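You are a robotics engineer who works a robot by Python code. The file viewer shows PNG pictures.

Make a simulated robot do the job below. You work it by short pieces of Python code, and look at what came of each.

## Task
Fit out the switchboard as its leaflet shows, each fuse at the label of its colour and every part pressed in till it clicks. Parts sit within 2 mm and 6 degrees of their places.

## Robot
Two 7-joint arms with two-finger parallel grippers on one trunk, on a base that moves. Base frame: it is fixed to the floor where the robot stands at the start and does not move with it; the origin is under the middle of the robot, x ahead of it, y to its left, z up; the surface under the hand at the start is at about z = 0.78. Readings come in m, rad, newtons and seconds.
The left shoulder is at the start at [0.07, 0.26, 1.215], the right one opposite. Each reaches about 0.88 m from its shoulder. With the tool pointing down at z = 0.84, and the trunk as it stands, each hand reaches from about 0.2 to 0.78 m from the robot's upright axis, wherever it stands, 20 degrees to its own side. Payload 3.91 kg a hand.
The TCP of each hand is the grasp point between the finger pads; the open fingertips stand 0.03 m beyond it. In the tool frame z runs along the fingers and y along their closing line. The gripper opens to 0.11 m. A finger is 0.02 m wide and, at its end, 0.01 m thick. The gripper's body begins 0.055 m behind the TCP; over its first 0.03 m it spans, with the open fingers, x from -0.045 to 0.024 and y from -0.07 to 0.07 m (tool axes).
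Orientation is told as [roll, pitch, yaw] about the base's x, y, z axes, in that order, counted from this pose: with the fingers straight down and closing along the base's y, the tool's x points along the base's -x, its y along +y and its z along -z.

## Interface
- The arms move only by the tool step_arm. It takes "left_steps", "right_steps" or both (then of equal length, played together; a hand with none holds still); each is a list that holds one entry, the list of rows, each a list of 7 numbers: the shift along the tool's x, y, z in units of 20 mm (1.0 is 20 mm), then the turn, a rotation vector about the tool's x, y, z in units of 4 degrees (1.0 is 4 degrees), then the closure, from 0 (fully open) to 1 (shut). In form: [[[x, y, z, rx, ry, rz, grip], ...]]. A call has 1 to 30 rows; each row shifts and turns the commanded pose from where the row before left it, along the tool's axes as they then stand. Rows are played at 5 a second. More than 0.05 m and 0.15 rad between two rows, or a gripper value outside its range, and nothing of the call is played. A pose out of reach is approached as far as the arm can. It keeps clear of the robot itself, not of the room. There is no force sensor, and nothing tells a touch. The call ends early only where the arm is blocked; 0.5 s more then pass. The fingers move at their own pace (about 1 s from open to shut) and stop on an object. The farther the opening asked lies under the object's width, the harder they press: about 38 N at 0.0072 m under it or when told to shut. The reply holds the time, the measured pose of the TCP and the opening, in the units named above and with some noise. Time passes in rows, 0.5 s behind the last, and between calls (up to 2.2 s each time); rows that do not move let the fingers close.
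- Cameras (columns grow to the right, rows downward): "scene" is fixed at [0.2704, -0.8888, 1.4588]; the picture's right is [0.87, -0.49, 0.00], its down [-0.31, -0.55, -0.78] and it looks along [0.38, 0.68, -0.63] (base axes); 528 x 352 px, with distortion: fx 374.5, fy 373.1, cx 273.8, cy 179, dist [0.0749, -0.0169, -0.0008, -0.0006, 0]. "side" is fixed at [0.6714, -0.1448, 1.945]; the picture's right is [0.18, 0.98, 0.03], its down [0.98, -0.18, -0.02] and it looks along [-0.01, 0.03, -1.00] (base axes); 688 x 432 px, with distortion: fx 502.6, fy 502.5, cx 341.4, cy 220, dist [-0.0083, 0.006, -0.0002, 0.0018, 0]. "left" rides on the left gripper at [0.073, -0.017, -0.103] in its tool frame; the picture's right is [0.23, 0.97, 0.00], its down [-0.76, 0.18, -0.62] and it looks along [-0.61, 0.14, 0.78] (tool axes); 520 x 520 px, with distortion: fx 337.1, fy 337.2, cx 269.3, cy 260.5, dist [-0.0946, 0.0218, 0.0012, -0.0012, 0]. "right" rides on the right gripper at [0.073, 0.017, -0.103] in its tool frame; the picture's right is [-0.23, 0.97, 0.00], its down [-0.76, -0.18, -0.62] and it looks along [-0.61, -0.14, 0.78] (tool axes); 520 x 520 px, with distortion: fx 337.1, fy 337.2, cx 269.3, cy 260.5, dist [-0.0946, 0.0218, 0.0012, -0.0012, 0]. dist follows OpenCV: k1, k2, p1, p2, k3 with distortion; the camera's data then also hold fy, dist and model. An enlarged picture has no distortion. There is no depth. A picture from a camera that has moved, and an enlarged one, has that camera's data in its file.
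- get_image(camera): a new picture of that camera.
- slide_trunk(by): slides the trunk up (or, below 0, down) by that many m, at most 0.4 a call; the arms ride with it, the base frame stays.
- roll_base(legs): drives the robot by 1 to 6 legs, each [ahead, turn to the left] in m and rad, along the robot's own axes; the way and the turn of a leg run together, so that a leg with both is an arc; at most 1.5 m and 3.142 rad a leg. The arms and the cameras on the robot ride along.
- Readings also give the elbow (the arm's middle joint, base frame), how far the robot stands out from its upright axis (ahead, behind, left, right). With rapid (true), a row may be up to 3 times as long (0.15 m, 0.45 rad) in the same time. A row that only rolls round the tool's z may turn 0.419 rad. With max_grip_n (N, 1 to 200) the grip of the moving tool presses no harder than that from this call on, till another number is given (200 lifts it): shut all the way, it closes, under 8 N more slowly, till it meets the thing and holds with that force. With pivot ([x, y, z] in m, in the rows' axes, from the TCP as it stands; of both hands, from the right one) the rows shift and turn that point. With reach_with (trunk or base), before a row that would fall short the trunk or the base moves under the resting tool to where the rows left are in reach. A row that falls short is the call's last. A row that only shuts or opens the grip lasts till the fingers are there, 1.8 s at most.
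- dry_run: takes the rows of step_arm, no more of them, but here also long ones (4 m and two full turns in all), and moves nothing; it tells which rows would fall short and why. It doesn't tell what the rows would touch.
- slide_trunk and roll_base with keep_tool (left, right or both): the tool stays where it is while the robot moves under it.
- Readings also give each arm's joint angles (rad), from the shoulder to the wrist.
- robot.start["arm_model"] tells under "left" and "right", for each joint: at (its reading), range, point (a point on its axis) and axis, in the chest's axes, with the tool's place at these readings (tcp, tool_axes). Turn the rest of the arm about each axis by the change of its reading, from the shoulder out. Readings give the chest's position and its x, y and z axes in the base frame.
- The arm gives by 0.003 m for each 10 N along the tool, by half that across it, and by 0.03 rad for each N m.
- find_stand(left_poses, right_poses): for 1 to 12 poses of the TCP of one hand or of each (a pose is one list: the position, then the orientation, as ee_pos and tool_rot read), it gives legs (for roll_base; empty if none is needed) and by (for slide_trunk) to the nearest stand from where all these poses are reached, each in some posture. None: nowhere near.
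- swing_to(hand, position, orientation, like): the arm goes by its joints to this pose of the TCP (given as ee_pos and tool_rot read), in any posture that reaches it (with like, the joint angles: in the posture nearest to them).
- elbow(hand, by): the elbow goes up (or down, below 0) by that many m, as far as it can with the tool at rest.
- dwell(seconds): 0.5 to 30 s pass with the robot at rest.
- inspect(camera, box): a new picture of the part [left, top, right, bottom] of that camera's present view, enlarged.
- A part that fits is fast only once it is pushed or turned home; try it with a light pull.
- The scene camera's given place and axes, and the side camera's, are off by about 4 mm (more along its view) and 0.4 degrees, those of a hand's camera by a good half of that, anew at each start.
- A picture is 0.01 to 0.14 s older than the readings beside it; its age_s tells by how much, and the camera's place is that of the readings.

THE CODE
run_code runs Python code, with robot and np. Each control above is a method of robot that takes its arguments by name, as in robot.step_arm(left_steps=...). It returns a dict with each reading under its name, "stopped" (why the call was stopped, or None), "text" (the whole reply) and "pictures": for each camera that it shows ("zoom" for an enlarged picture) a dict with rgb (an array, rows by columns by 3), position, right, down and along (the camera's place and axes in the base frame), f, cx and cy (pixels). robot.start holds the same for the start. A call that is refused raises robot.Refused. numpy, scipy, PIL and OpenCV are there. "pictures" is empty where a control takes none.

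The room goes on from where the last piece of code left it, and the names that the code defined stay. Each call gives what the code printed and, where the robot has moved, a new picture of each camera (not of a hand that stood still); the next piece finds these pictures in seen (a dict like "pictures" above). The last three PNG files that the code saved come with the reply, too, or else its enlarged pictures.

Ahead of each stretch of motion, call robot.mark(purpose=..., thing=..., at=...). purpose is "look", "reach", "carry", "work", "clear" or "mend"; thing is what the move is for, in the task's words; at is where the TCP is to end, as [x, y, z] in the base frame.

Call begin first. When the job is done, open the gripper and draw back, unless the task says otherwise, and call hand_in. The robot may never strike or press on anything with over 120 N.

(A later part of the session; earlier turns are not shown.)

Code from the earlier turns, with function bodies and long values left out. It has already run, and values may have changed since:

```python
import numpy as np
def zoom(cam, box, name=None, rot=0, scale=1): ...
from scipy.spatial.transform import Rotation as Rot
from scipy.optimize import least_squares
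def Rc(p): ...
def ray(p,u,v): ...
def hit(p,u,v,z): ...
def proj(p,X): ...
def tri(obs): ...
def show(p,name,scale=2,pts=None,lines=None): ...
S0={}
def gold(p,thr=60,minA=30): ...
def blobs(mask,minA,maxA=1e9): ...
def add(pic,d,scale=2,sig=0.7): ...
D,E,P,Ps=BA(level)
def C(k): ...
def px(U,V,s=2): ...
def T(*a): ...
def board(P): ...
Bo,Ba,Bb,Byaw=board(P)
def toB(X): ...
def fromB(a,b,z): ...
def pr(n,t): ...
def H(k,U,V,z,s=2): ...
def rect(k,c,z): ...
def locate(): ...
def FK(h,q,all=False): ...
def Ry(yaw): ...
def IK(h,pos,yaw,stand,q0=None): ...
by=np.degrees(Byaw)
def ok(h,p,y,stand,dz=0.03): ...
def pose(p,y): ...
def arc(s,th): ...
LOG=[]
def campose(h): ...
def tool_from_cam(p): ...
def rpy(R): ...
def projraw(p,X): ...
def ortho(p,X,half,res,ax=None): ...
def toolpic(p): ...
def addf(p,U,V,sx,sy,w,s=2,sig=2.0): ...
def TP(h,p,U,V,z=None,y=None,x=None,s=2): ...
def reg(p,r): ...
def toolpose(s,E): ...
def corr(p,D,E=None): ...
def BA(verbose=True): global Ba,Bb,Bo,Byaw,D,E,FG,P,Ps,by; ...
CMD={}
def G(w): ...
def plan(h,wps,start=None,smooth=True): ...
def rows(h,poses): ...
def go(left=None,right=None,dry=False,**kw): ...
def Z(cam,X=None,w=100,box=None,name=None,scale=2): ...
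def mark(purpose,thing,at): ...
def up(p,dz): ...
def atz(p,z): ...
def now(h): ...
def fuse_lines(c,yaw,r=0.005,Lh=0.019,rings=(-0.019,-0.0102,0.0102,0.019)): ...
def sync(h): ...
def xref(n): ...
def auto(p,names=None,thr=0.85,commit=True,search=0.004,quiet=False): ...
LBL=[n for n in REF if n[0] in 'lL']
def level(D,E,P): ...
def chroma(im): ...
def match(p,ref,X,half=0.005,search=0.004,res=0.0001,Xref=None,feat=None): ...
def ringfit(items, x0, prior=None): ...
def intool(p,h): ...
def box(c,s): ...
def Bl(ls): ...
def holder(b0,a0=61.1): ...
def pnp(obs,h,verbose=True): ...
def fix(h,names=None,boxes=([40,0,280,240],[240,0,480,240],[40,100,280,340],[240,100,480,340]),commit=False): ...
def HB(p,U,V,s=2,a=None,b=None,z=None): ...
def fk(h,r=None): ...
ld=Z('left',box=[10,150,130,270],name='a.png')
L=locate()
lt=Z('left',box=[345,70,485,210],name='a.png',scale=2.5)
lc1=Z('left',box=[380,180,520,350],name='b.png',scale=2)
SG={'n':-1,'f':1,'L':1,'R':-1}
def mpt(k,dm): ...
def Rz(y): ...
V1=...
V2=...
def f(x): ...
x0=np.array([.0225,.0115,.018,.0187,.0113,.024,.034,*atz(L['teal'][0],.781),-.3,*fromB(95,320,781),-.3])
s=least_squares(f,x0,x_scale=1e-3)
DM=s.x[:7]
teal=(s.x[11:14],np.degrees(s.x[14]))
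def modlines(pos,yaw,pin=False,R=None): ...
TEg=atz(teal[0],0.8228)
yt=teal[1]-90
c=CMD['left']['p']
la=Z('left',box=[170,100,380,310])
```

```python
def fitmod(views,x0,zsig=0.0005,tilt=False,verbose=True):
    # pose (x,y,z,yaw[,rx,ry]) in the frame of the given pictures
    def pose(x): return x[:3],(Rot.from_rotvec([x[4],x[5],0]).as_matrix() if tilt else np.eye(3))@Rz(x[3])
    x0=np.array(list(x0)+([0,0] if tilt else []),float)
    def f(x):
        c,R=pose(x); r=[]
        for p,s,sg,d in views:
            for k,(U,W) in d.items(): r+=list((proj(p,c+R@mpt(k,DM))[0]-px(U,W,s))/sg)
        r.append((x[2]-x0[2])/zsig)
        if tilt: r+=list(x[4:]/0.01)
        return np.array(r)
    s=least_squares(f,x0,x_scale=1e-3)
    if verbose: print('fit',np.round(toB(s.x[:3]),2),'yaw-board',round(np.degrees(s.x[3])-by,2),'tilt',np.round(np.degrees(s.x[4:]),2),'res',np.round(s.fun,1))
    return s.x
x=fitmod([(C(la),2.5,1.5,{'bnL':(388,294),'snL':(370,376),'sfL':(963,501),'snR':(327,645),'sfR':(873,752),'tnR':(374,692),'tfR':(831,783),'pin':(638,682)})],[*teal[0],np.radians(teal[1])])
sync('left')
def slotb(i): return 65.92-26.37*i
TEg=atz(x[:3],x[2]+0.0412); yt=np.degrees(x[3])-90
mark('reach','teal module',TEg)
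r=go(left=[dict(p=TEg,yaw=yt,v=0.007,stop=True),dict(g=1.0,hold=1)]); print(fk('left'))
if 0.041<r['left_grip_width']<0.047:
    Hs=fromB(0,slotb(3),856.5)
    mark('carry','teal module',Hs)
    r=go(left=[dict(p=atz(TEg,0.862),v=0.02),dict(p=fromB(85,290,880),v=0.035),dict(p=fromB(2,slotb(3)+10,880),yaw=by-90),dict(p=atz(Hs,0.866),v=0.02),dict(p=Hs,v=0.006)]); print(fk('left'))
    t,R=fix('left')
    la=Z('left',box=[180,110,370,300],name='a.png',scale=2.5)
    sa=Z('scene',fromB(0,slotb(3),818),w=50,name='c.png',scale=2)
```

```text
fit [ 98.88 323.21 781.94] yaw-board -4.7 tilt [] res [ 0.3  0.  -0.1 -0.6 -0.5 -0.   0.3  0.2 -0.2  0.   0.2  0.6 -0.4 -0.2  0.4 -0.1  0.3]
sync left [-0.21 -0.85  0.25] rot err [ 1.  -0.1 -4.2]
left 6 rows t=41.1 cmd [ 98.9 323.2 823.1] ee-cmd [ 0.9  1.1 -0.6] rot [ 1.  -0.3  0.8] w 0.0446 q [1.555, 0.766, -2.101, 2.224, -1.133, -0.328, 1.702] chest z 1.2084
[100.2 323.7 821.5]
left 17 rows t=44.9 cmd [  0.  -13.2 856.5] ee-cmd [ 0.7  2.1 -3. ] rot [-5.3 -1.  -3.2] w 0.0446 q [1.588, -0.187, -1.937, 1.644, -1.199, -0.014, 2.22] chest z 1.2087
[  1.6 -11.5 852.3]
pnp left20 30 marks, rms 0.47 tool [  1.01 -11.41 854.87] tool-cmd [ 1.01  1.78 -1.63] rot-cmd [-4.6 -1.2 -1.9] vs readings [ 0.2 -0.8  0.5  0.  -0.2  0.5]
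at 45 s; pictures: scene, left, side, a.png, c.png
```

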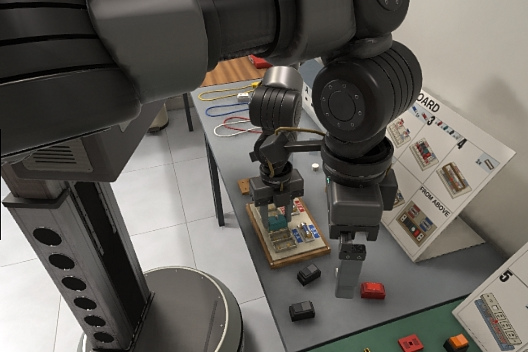

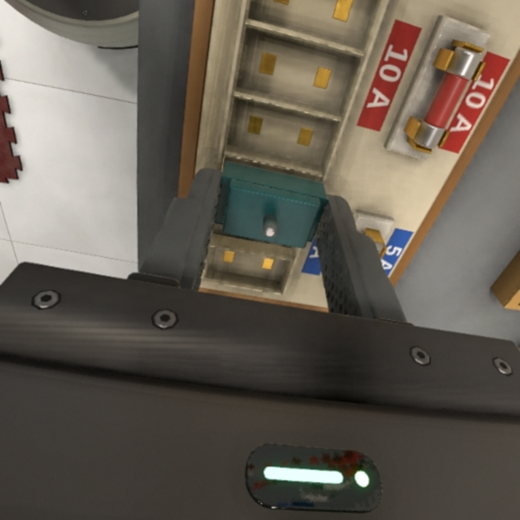

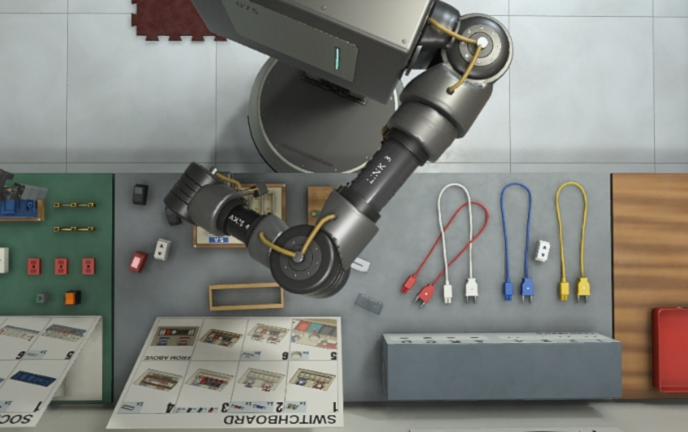

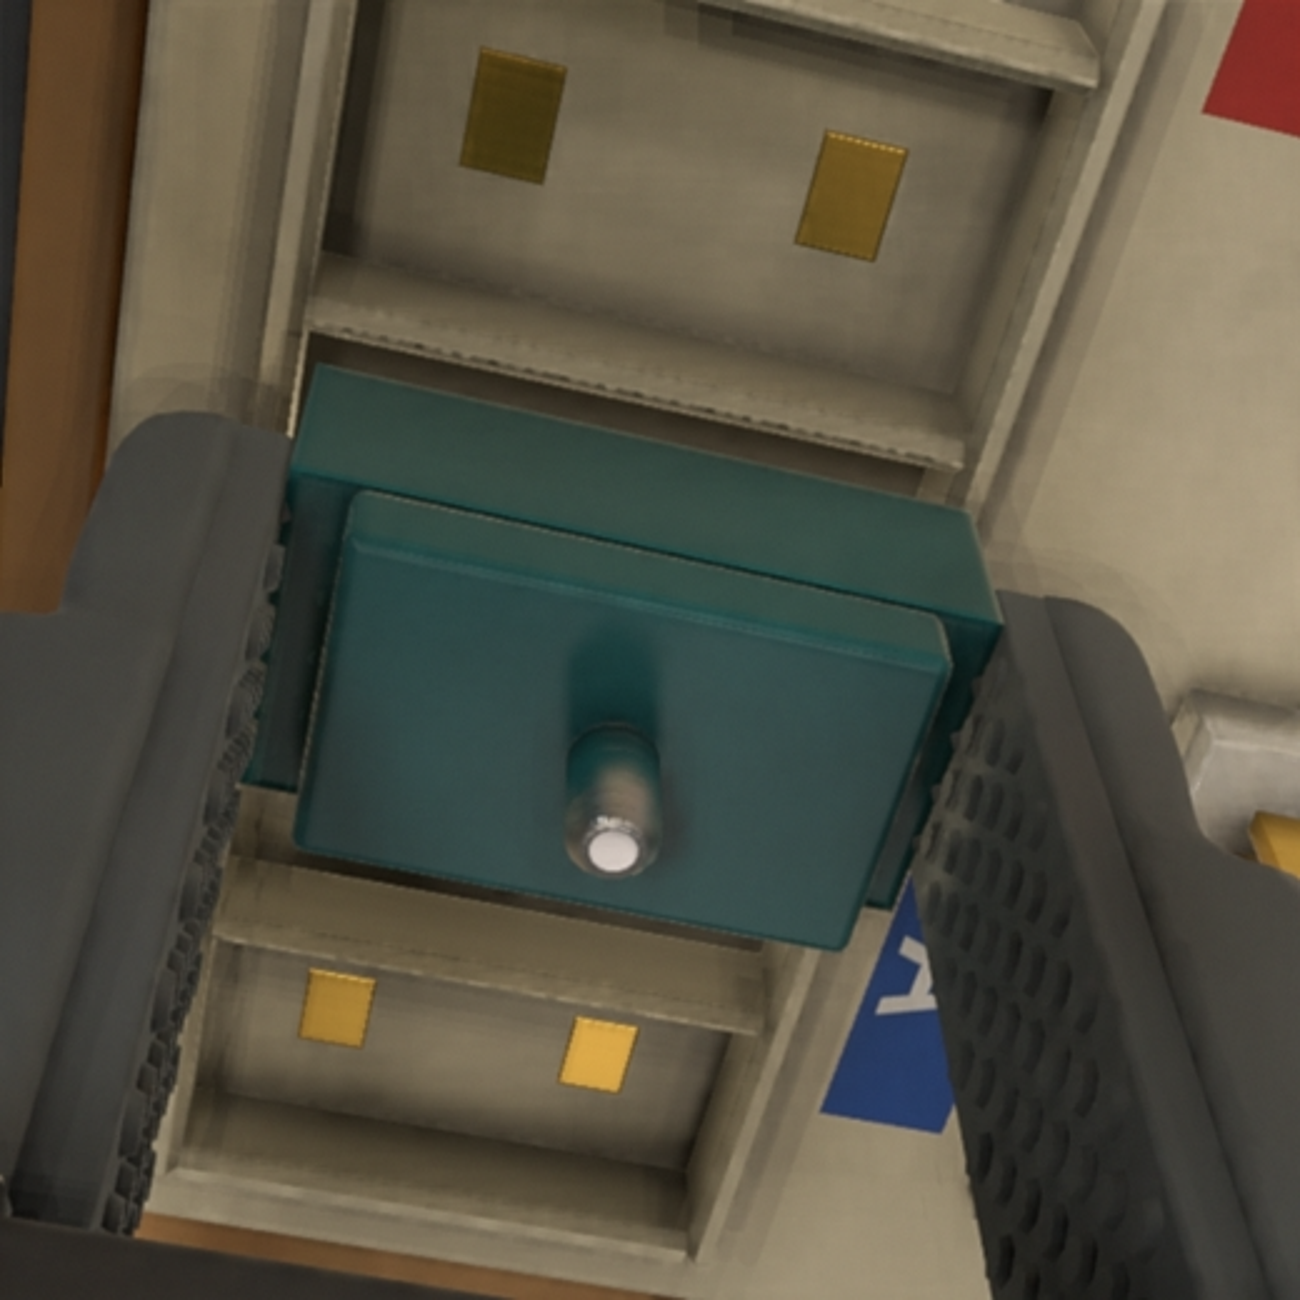

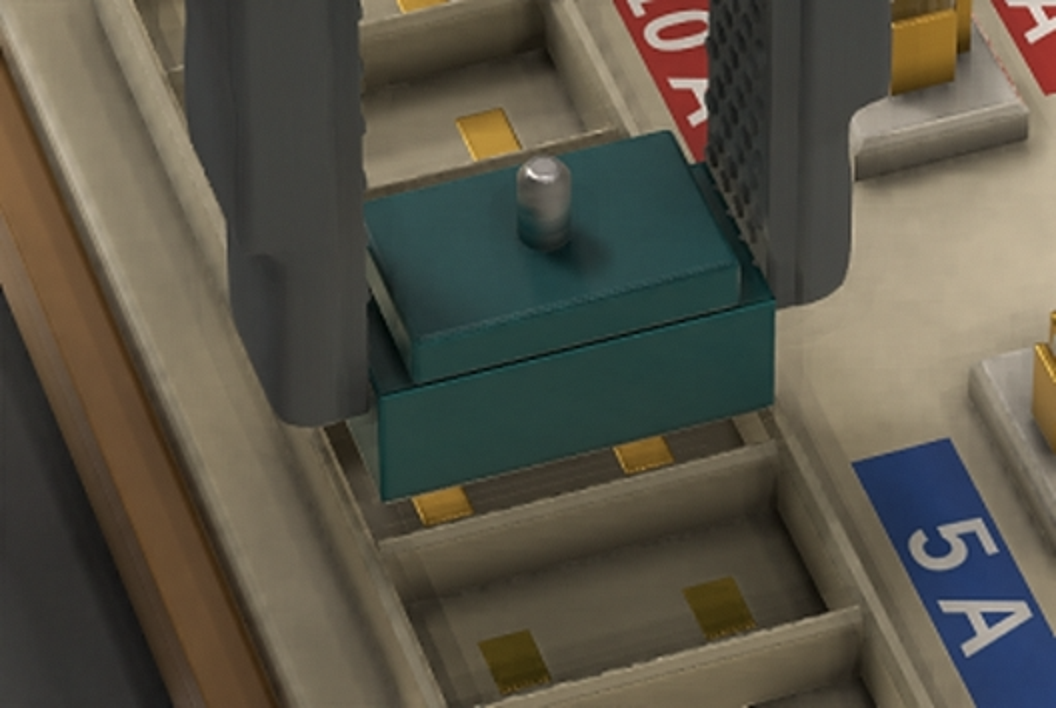

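```python
def boardshift(cam='scene',w=88):
    p=Z(cam,fromB(40,0,801),w=w); ob=auto(p,LBL,commit=False,thr=0.93,quiet=True)
    d=np.array([toB(hit(C(p),u,v,P[n][2]))-toB(P[n]) for n,_,u,v,_ in ob]); bs=np.array([toB(P[o[0]])[1] for o in ob])
    print('board shift',cam,len(ob),np.round(d.mean(0),2),'yaw deg',round(-np.degrees(np.polyfit(bs,d[:,0],1)[0]),2) if len(ob)>4 else None); return d.mean(0)
def shifted(p,d):
    q=dict(C(p)); q['position']=q['position']-Ba*d[0]/1000-Bb*d[1]/1000; return q
d=boardshift()
t,R=now('left'); x0=[*(t-[0,0,0.0405]),Byaw]
vh=(C(la),2.5,1.2,{'bnL':(318,364),'bfL':(967,513),'snL':(290,473),'sfL':(1003,626),'sfR':(889,911),'tnR':(293,850),'tfR':(843,952),'pin':(612,851)})
vs=(shifted(sa,d),2,1.2,{'bnR':(383,502),'bfR':(773,403),'snR':(380,395),'sfR':(774,297),'pin':(544,167),'tfL':(668,130)})
x1=fitmod([vh],x0,zsig=0.002,tilt=True); x=fitmod([vh,vs],x0,zsig=0.002,tilt=True)
print('in hand',R.T@(x[:3]-t)*1000)
def slots():
    ls=box([0,0,805.1],[51.2,160.8,9.4])
    for i in range(6): ls+=box([0,slotb(i),805.1],[46.8,24.1,9.4])[:2]
    return Bl(ls)
show(la,'a.png',2.5,lines=[proj(C(la),l) for l in slots()+modlines(x[:3],np.degrees(x[3]),True)])
```

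```text
board shift scene 20 [-0.39  0.16  0.  ] yaw deg 0.05
fit [  0.9  -12.93 814.29] yaw-board -0.34 tilt [-0.2   0.07] res [-0.3  0.1  0.2 -0.9  0.  -0.3 -0.5  0.2  0.6  0.4  0.8 -0.3 -1.   0.6  0.2  0.1 -0.  -0.4  0.1]
fit [  0.99 -13.02 814.19] yaw-board -0.29 tilt [-0.25  0.06] res [ 0.1  0.5  0.4 -0.7  0.4  0.  -0.3  0.3  0.9  0.5  1.2 -0.1 -0.6  0.6  0.6  0.2 -0.5  0.4 -0.9  0.6 -0.6  0.5 -0.6  0.3 -0.9  0.1 -0.5 -0.8 -0.1 -0.4  0.1]
in hand [-1.4338 -0.0976 40.6859]
at 45 s; pictures: a.png
```

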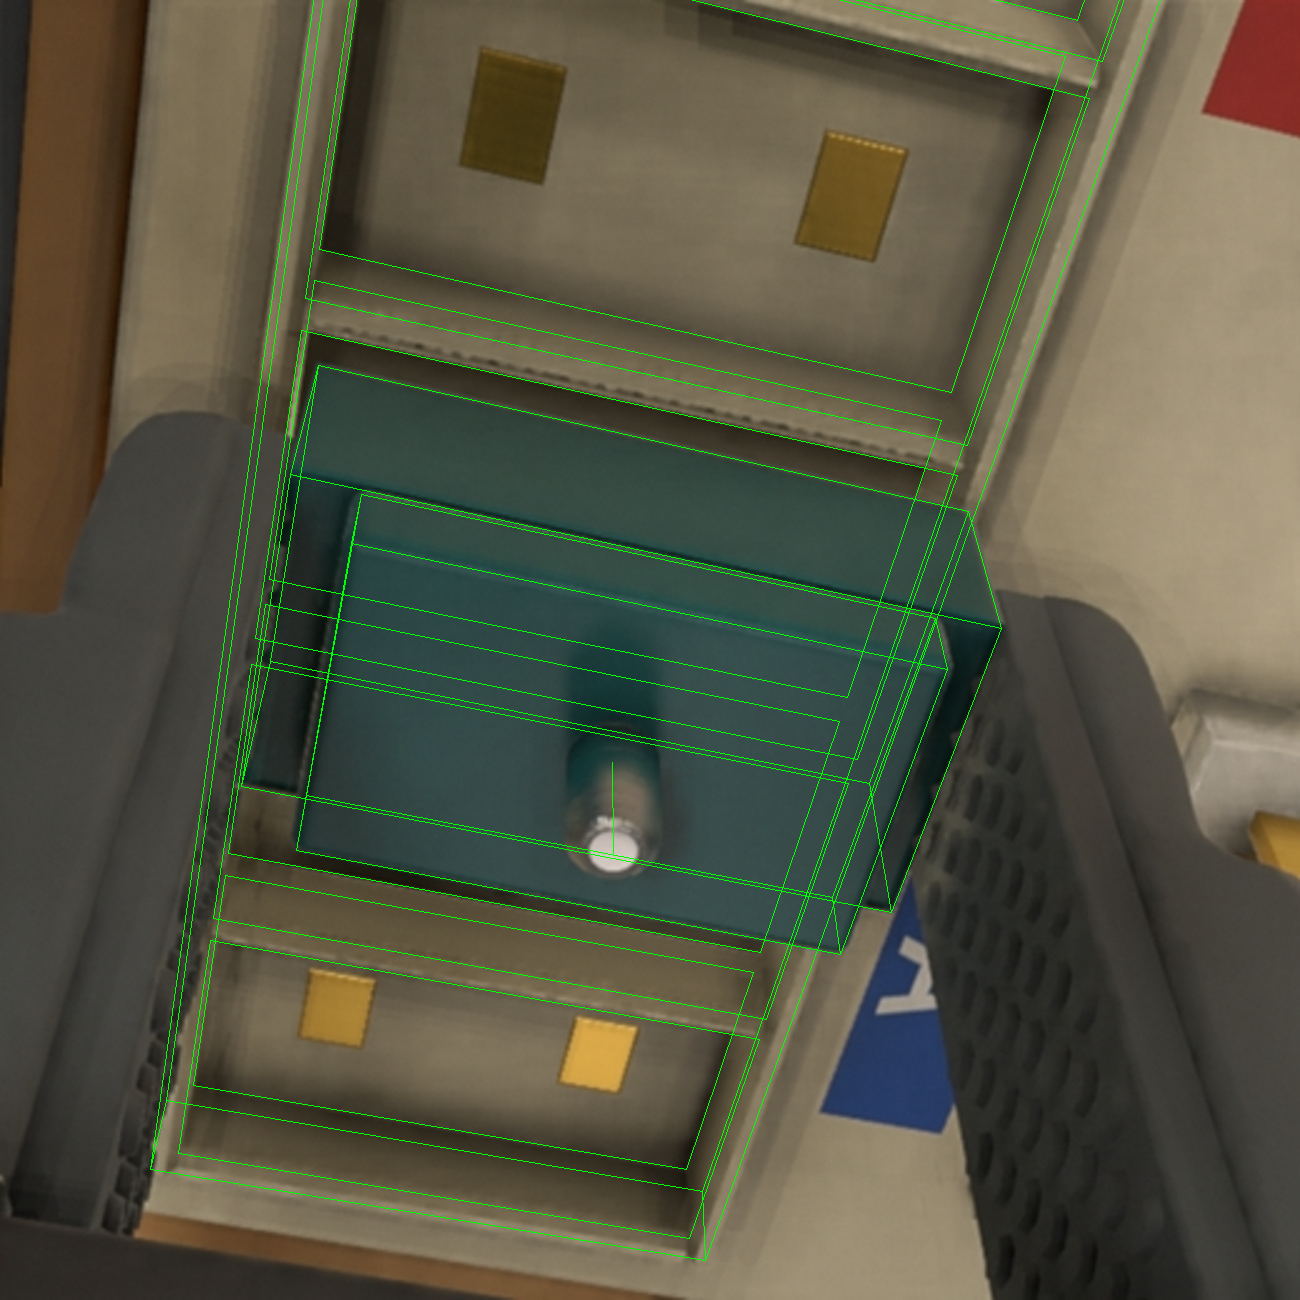

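```python
def insert(h,x,a,b,zhome,over,thing,v=0.003,first=0.002):
    t,R=now(h); sync(h); c=CMD[h]['p'].copy()
    goal=fromB(a,b,zhome); dyaw=Byaw-x[3]
    Rn=Rz(dyaw)@CMD[h]['R']; off=Rz(dyaw)@(t-x[:3]); home=goal+off
    mark('work',thing,home)
    r=go(**{h:[dict(p=atz(home,c[2]-first),R=Rn,n=1),dict(p=atz(home,c[2]-first-0.002),n=1),dict(p=up(home,-over),v=v,hold=1)]}); print(fk(h)); return r,home
r,home=insert('left',x,0,slotb(3),801.5,0.0075,'teal module')
t,R=fix('left'); inhand=np.array([-1.43,-0.1,40.69])/1000; print('module (if it has not slid)',toB(t+R@inhand))
la2=Z('left',box=[180,110,370,300],name='a.png',scale=2.5)
sa=Z('scene',fromB(0,slotb(3),818),w=50,name='c.png',scale=2)
```

```text
sync left [ 1.01  1.78 -1.63] rot err [-4.6 -1.2 -1.9]
left 11 rows t=47.2 cmd [  0.  -11.6 834.7] ee-cmd [0.2 0.2 7.7] rot [-1.   0.2  0.7] w 0.0446 q [1.56, -0.194, -1.951, 1.616, -1.192, -0.028, 2.21] chest z 1.2098
[ -0.4 -12.3 841.1]
pnp left21 24 marks, rms 0.49 tool [  0.05 -11.69 842.68] tool-cmd [ 0.04 -0.11  8.  ] rot-cmd [-2.2 -0.8  1.8] vs readings [-0.4 -0.6  0.2 -0.4 -0.6 -0. ]
module (if it has not slid) [  0.0067 -13.2087 801.9951]
at 47 s; pictures: scene, left, side, a.png, c.png
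```

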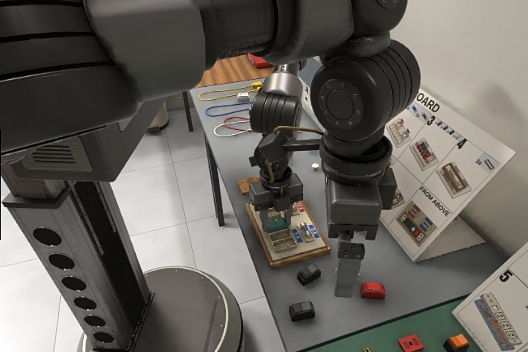

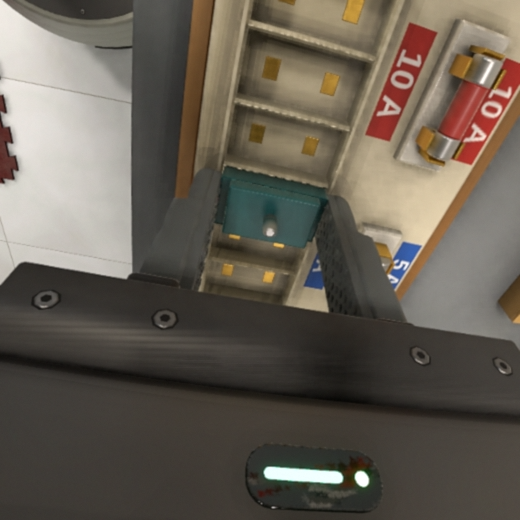

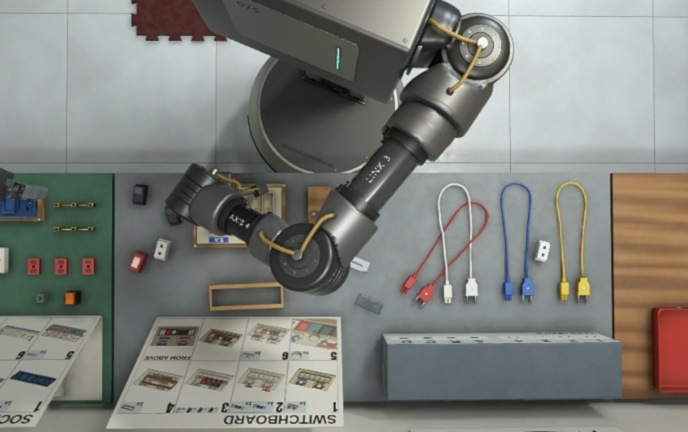

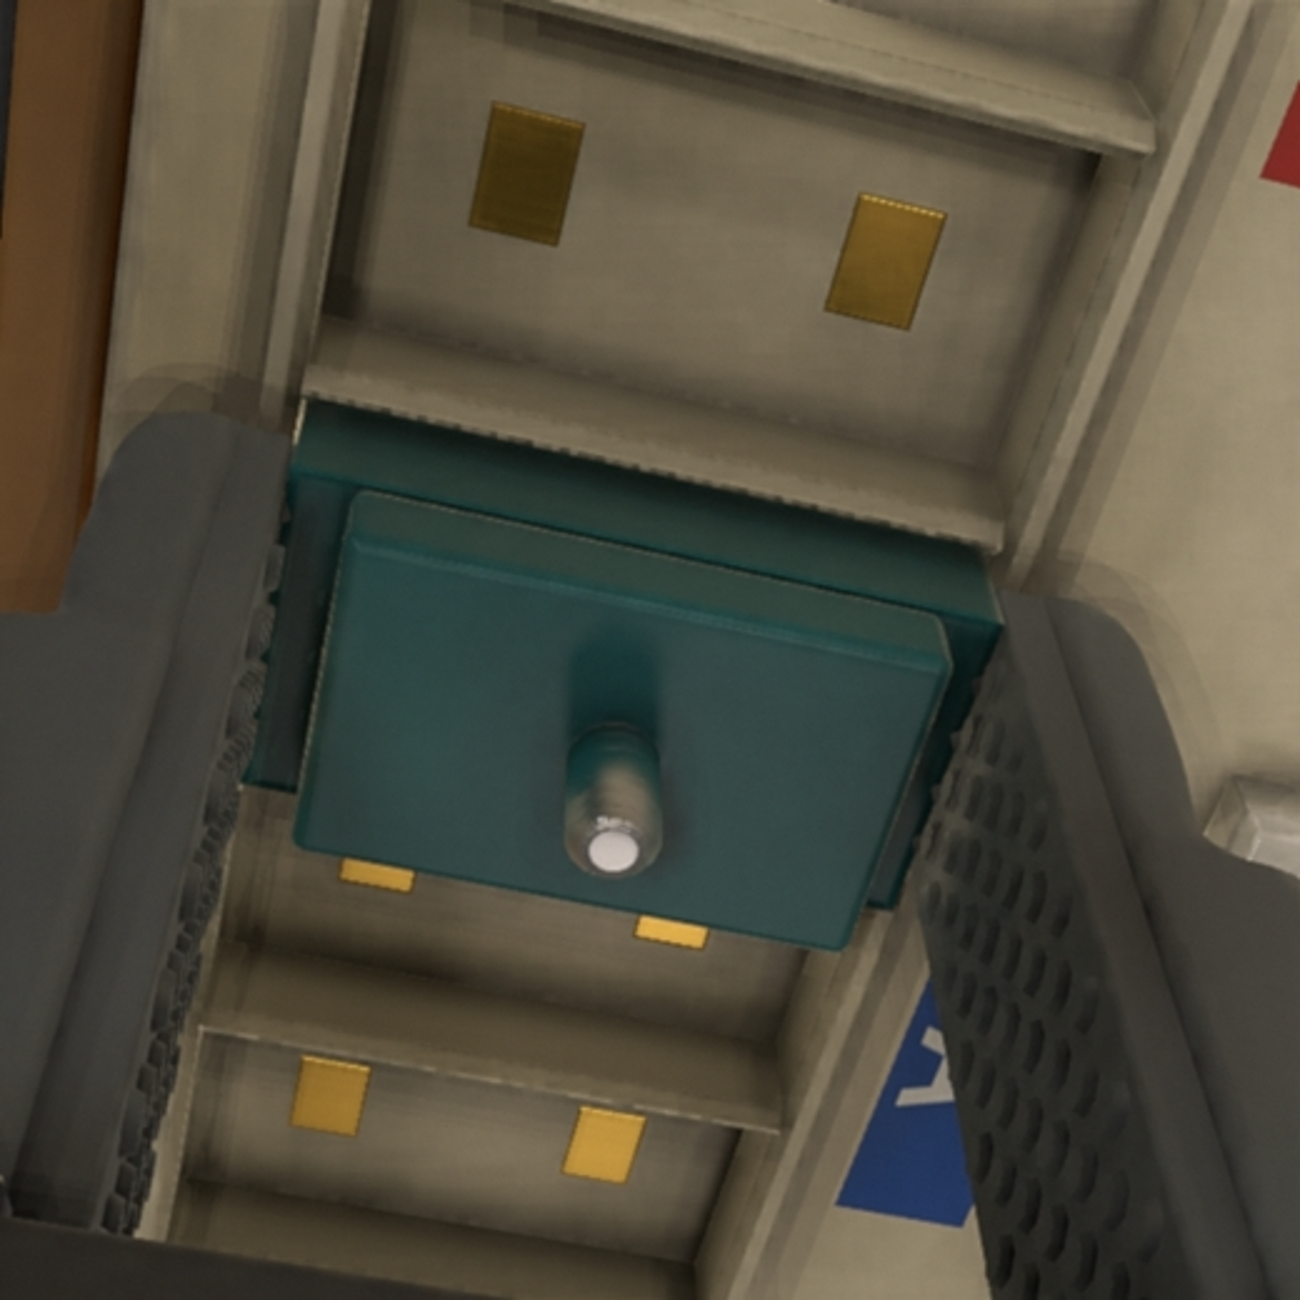

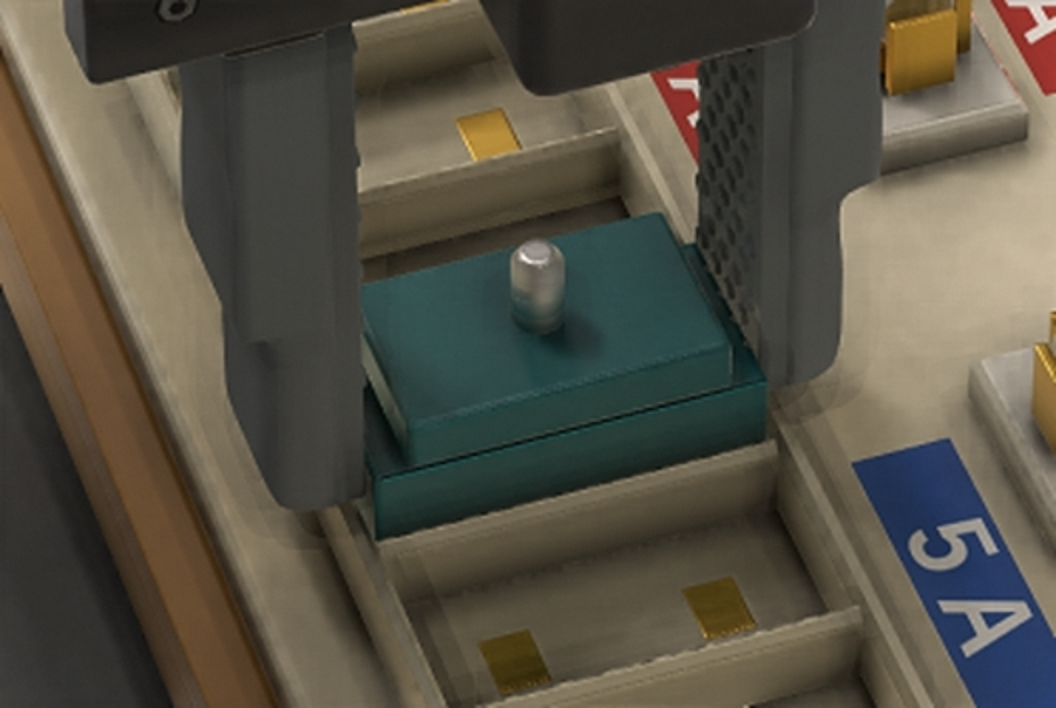

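```python
def pull(h,thing,dz=0.0022,**kw):
    t,R=now(h); z0=t[2]
    mark('work',thing,up(t,dz))
    r=go(**{h:[dict(p=atz(CMD[h]['p'],z0+dz),v=0.005,hold=1)]}); print(fk(h))
    t2,R2=fix(h,**kw); d=boardshift() if h=='left' else None
    held=t2[2]-z0<0.0008; print('rise against the board',round((t2[2]-z0)*1000,2),'held',held); return held,z0
held,z0=pull('left','teal module')
def same(k,box):
    p=Z('side',box=box); a=p['rgb'].astype(float); b=S0[k]['rgb'].astype(float); return p
p=same('side_sock2',[485,215,600,287]); show(p,'b.png')
W2=atz(L['w2'][0],0.823); yw=L['w2'][1]-90
if held:
    c=CMD['left']['p'].copy()
    mark('clear','teal module',atz(c,0.875))
    r=go(left=[dict(p=atz(c,z0),n=1,stop=True),dict(g=G(0.056),hold=1),dict(p=atz(c,0.872),v=0.015)])
    wp=[dict(p=fromB(12,45,890)),dict(p=fromB(105,660,890),yaw=yw,v=0.046),dict(p=atz(W2,0.862),v=0.03),dict(p=atz(W2,0.84),v=0.012)]
    go(left=wp,dry=True)
```

```text
left 6 rows t=48.5 cmd [  0.  -11.6 844.9] ee-cmd [-0.1 -1.  -0.6] rot [-0.6  2.1  0.7] w 0.0446 q [1.564, -0.192, -1.944, 1.62, -1.197, -0.023, 2.213] chest z 1.2116
[ -0.3 -13.1 845.4]
pnp left22 21 marks, rms 0.54 tool [  0.09 -11.74 842.88] tool-cmd [ 0.08 -0.16 -2.  ] rot-cmd [-0.5 -0.2  1.4] vs readings [ 0.4  0.4 -1.8  0.1 -3.   0.2]
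board shift scene 19 [0.56 1.38 0.  ] yaw deg 0.06
rise against the board 0.2 held True
left 4 rows t=50.2 cmd [  0.  -11.6 872. ] ee-cmd [-1.3 -2.1  0.8] rot [-0.6  2.1  0.7] w 0.0556 q [1.634, -0.188, -1.922, 1.667, -1.203, 0.031, 2.253] chest z 1.2111
22 rows: every row is in reach
at 50 s; pictures: scene, left, side, b.png
```

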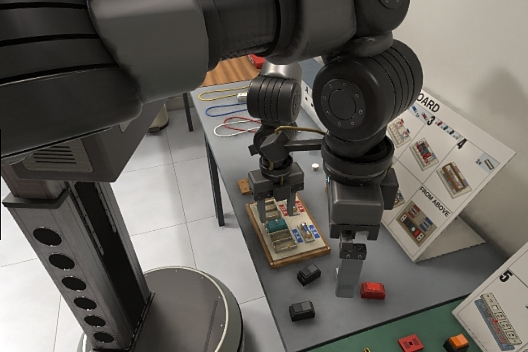

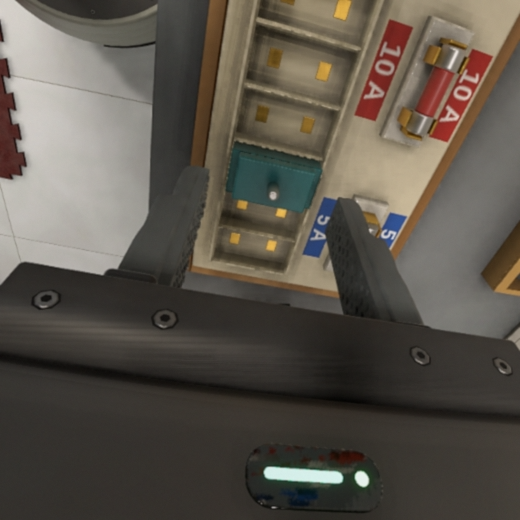

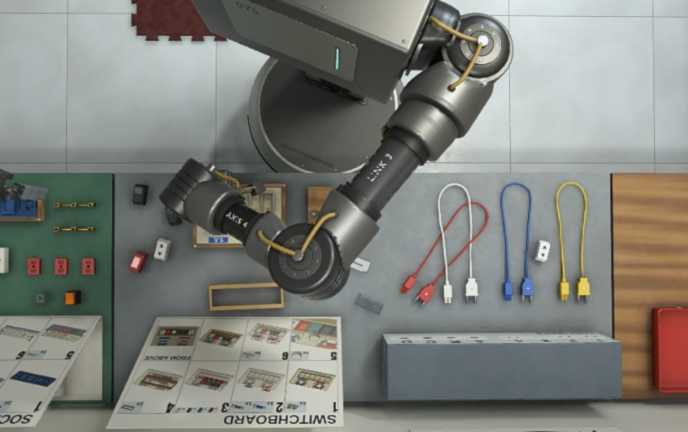

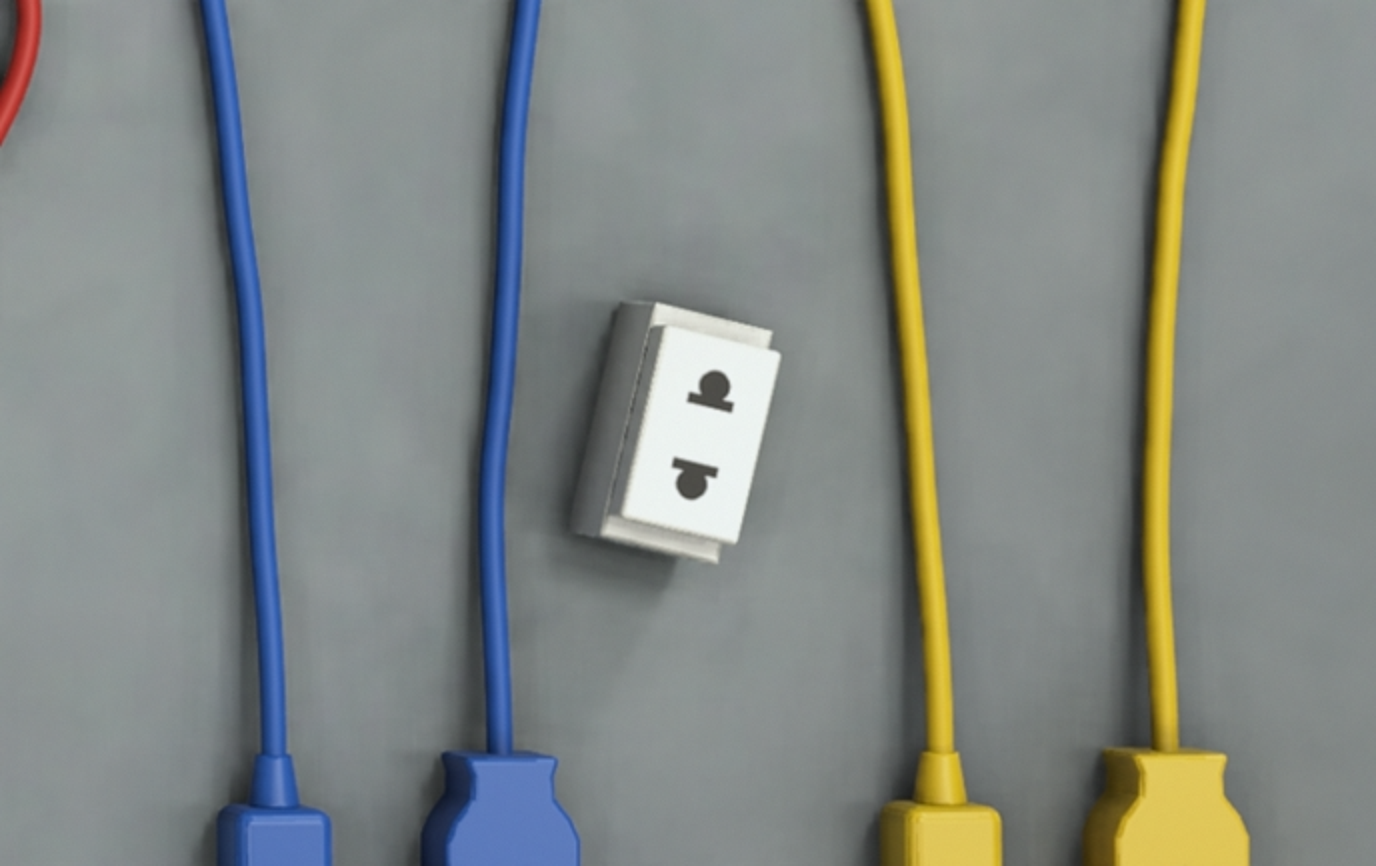

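```python
mark('reach','socket module',W2)
wp=[dict(p=fromB(22,40,895)),dict(p=fromB(105,330,905),yaw=(by-90+yw)/2,v=0.043),dict(p=fromB(110,670,895),yaw=yw,v=0.043),dict(p=atz(W2,0.864),v=0.025),dict(p=atz(W2,0.84),v=0.012)]
r=go(left=wp); print(fk('left'))
la=Z('left',box=[170,100,380,310]); show(la,'a.png',2.5,lines=[proj(C(la),l) for l in modlines(atz(W2,0.7817),L['w2'][1])])
```

```text
left 24 rows t=55.4 cmd [109.6 694.  840. ] ee-cmd [ 0.7 -0.2  0.8] rot [5.3 2.  1.9] w 0.0556 q [1.461, 1.763, -1.892, 1.857, -1.155, -0.099, 0.239] chest z 1.21
[108.8 696.  840.7]
at 55 s; pictures: scene, left, side, a.png
```

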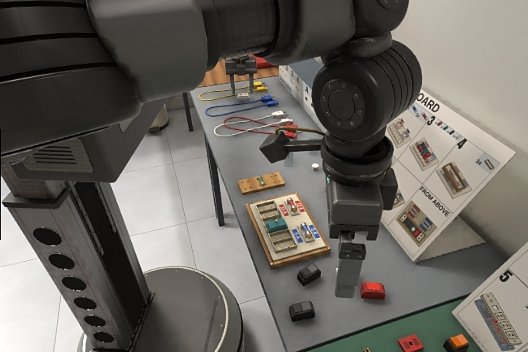

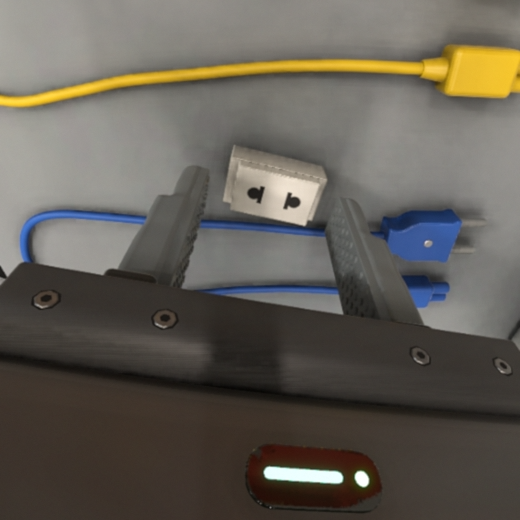

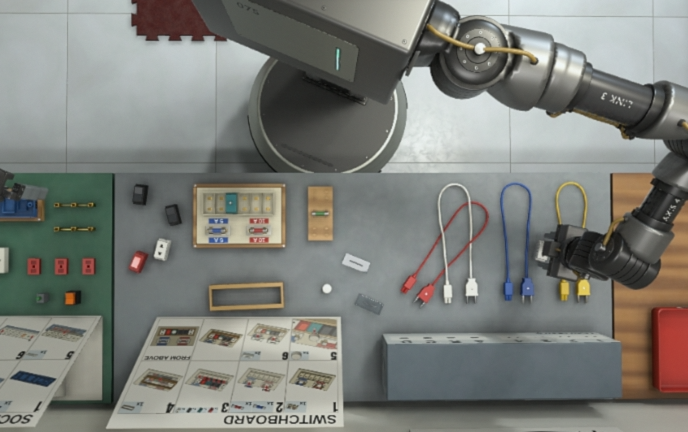

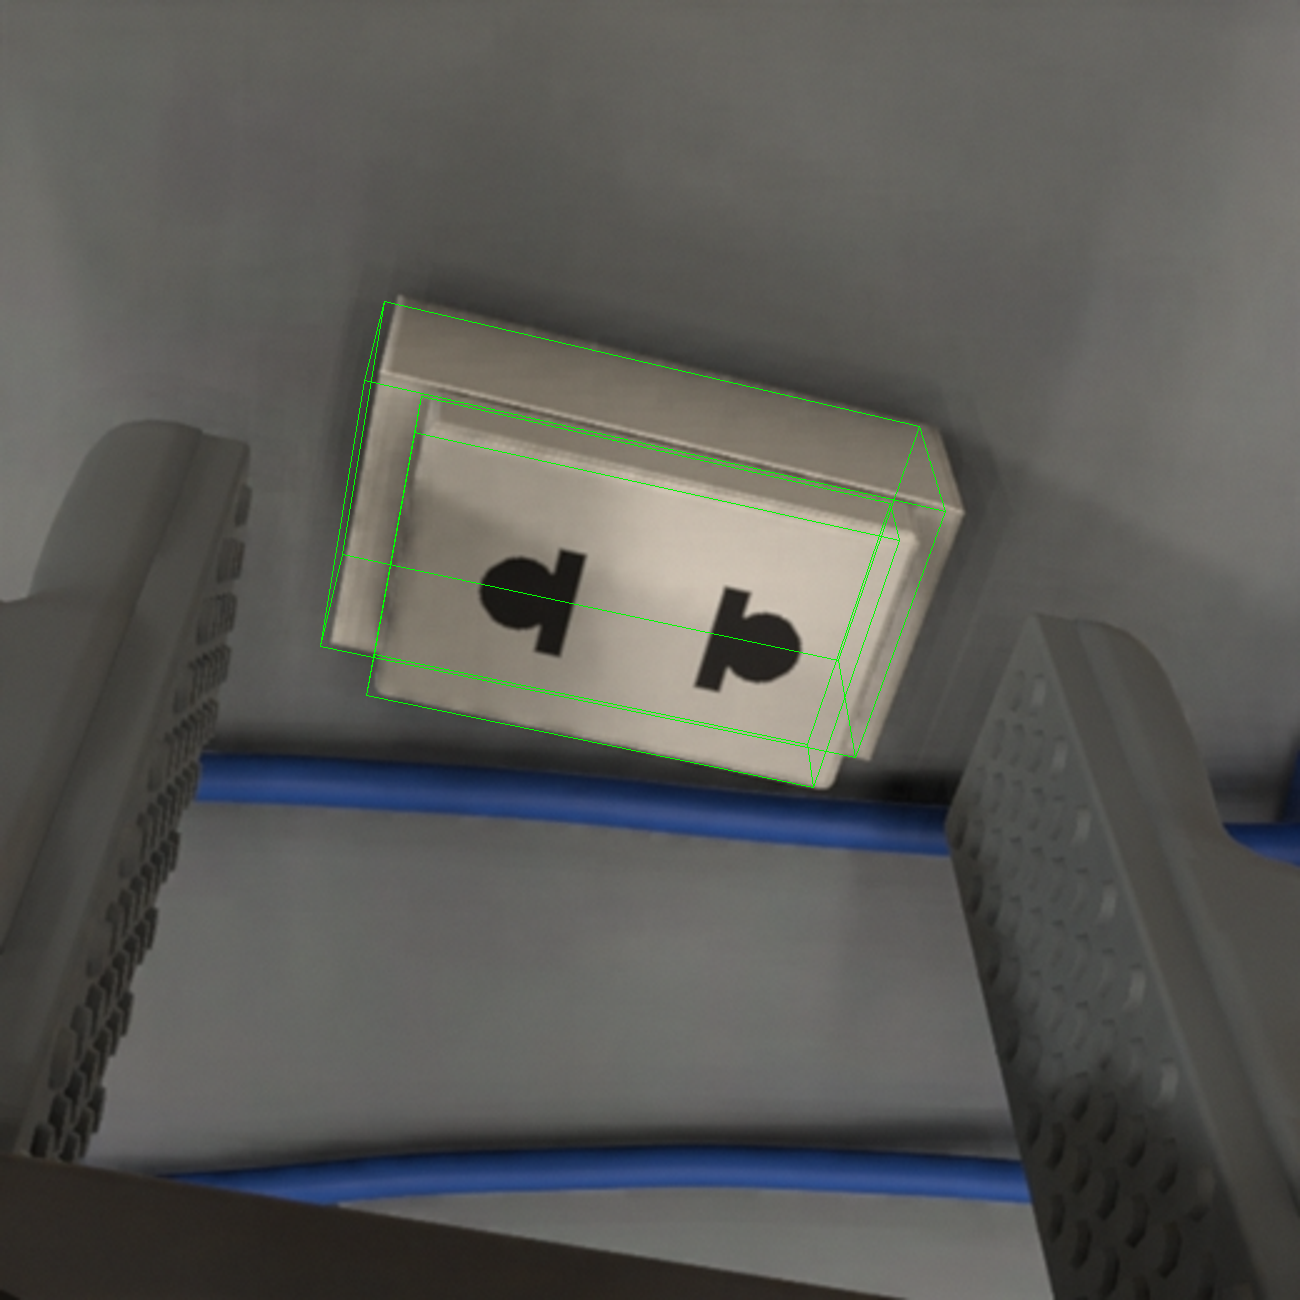

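```python
x=fitmod([(C(la),2.5,1.5,{'bnL':(398,294),'bfL':(937,430),'snL':(380,373),'sfL':(964,512),'snR':(330,643),'sfR':(870,761),'tnR':(377,693),'tfR':(828,790)})],[*atz(W2,0.7817),np.radians(L['w2'][1])],zsig=0.001)
sync('left')
W2=atz(x[:3],x[2]+0.0412); yw=np.degrees(x[3])-90
mark('reach','socket module',W2)
r=go(left=[dict(p=W2,yaw=yw,v=0.007,stop=True),dict(g=1.0,hold=1)]); print(fk('left'))
if 0.041<r['left_grip_width']<0.047:
    Hs=fromB(0,slotb(0),857.5)
    mark('carry','socket module',Hs)
    r=go(left=[dict(p=atz(W2,0.862),v=0.02),dict(p=fromB(110,660,892),v=0.04),dict(p=fromB(100,330,900),yaw=(by-90+yw)/2,v=0.043),dict(p=fromB(5,slotb(0)+12,888),yaw=by-90,v=0.042),dict(p=atz(Hs,0.867),v=0.02),dict(p=Hs,v=0.006)]); print(fk('left'))
    t,R=fix('left')
    la=Z('left',box=[180,110,370,300],name='a.png',scale=2.5)
    sa=Z('scene',fromB(0,slotb(0),818),w=50,name='c.png',scale=2)
```

```text
fit [110.76 694.66 782.85] yaw-board -14.08 tilt [] res [ 0.4  0.3 -0.2 -0.8  0.1  0.2 -0.2  0.5  0.3 -0.1 -0.3 -0.1  0.2 -0.2 -0.4 -0.2  1.2]
sync left [-0.28  0.81  1.01] rot err [3.5 2.7 2.4]
left 6 rows t=57.6 cmd [110.8 694.7 824.1] ee-cmd [-0.9 -0.6 -0.9] rot [4.4 2.4 0.5] w 0.0446 q [1.431, 1.735, -1.936, 1.831, -1.082, -0.103, 0.218] chest z 1.21
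[109.8 695.1 823.9]
left 25 rows t=63.0 cmd [ -0.   65.9 857.5] ee-cmd [ 1.5 -3.2 -0.6] rot [-0.6  2.1  3.8] w 0.0446 q [1.63, -0.038, -1.976, 1.946, -1.166, -0.091, 2.353] chest z 1.2081
[  1.3  63.7 857.9]
pnp left26 17 marks, rms 0.44 tool [  0.38  63.82 857.8 ] tool-cmd [ 0.38 -2.1   0.3 ] rot-cmd [-2.2  1.9  3. ] vs readings [-0.6  0.6  0.2 -0.1 -0.3 -0.8]
at 63 s; pictures: scene, left, side, a.png, c.png
```

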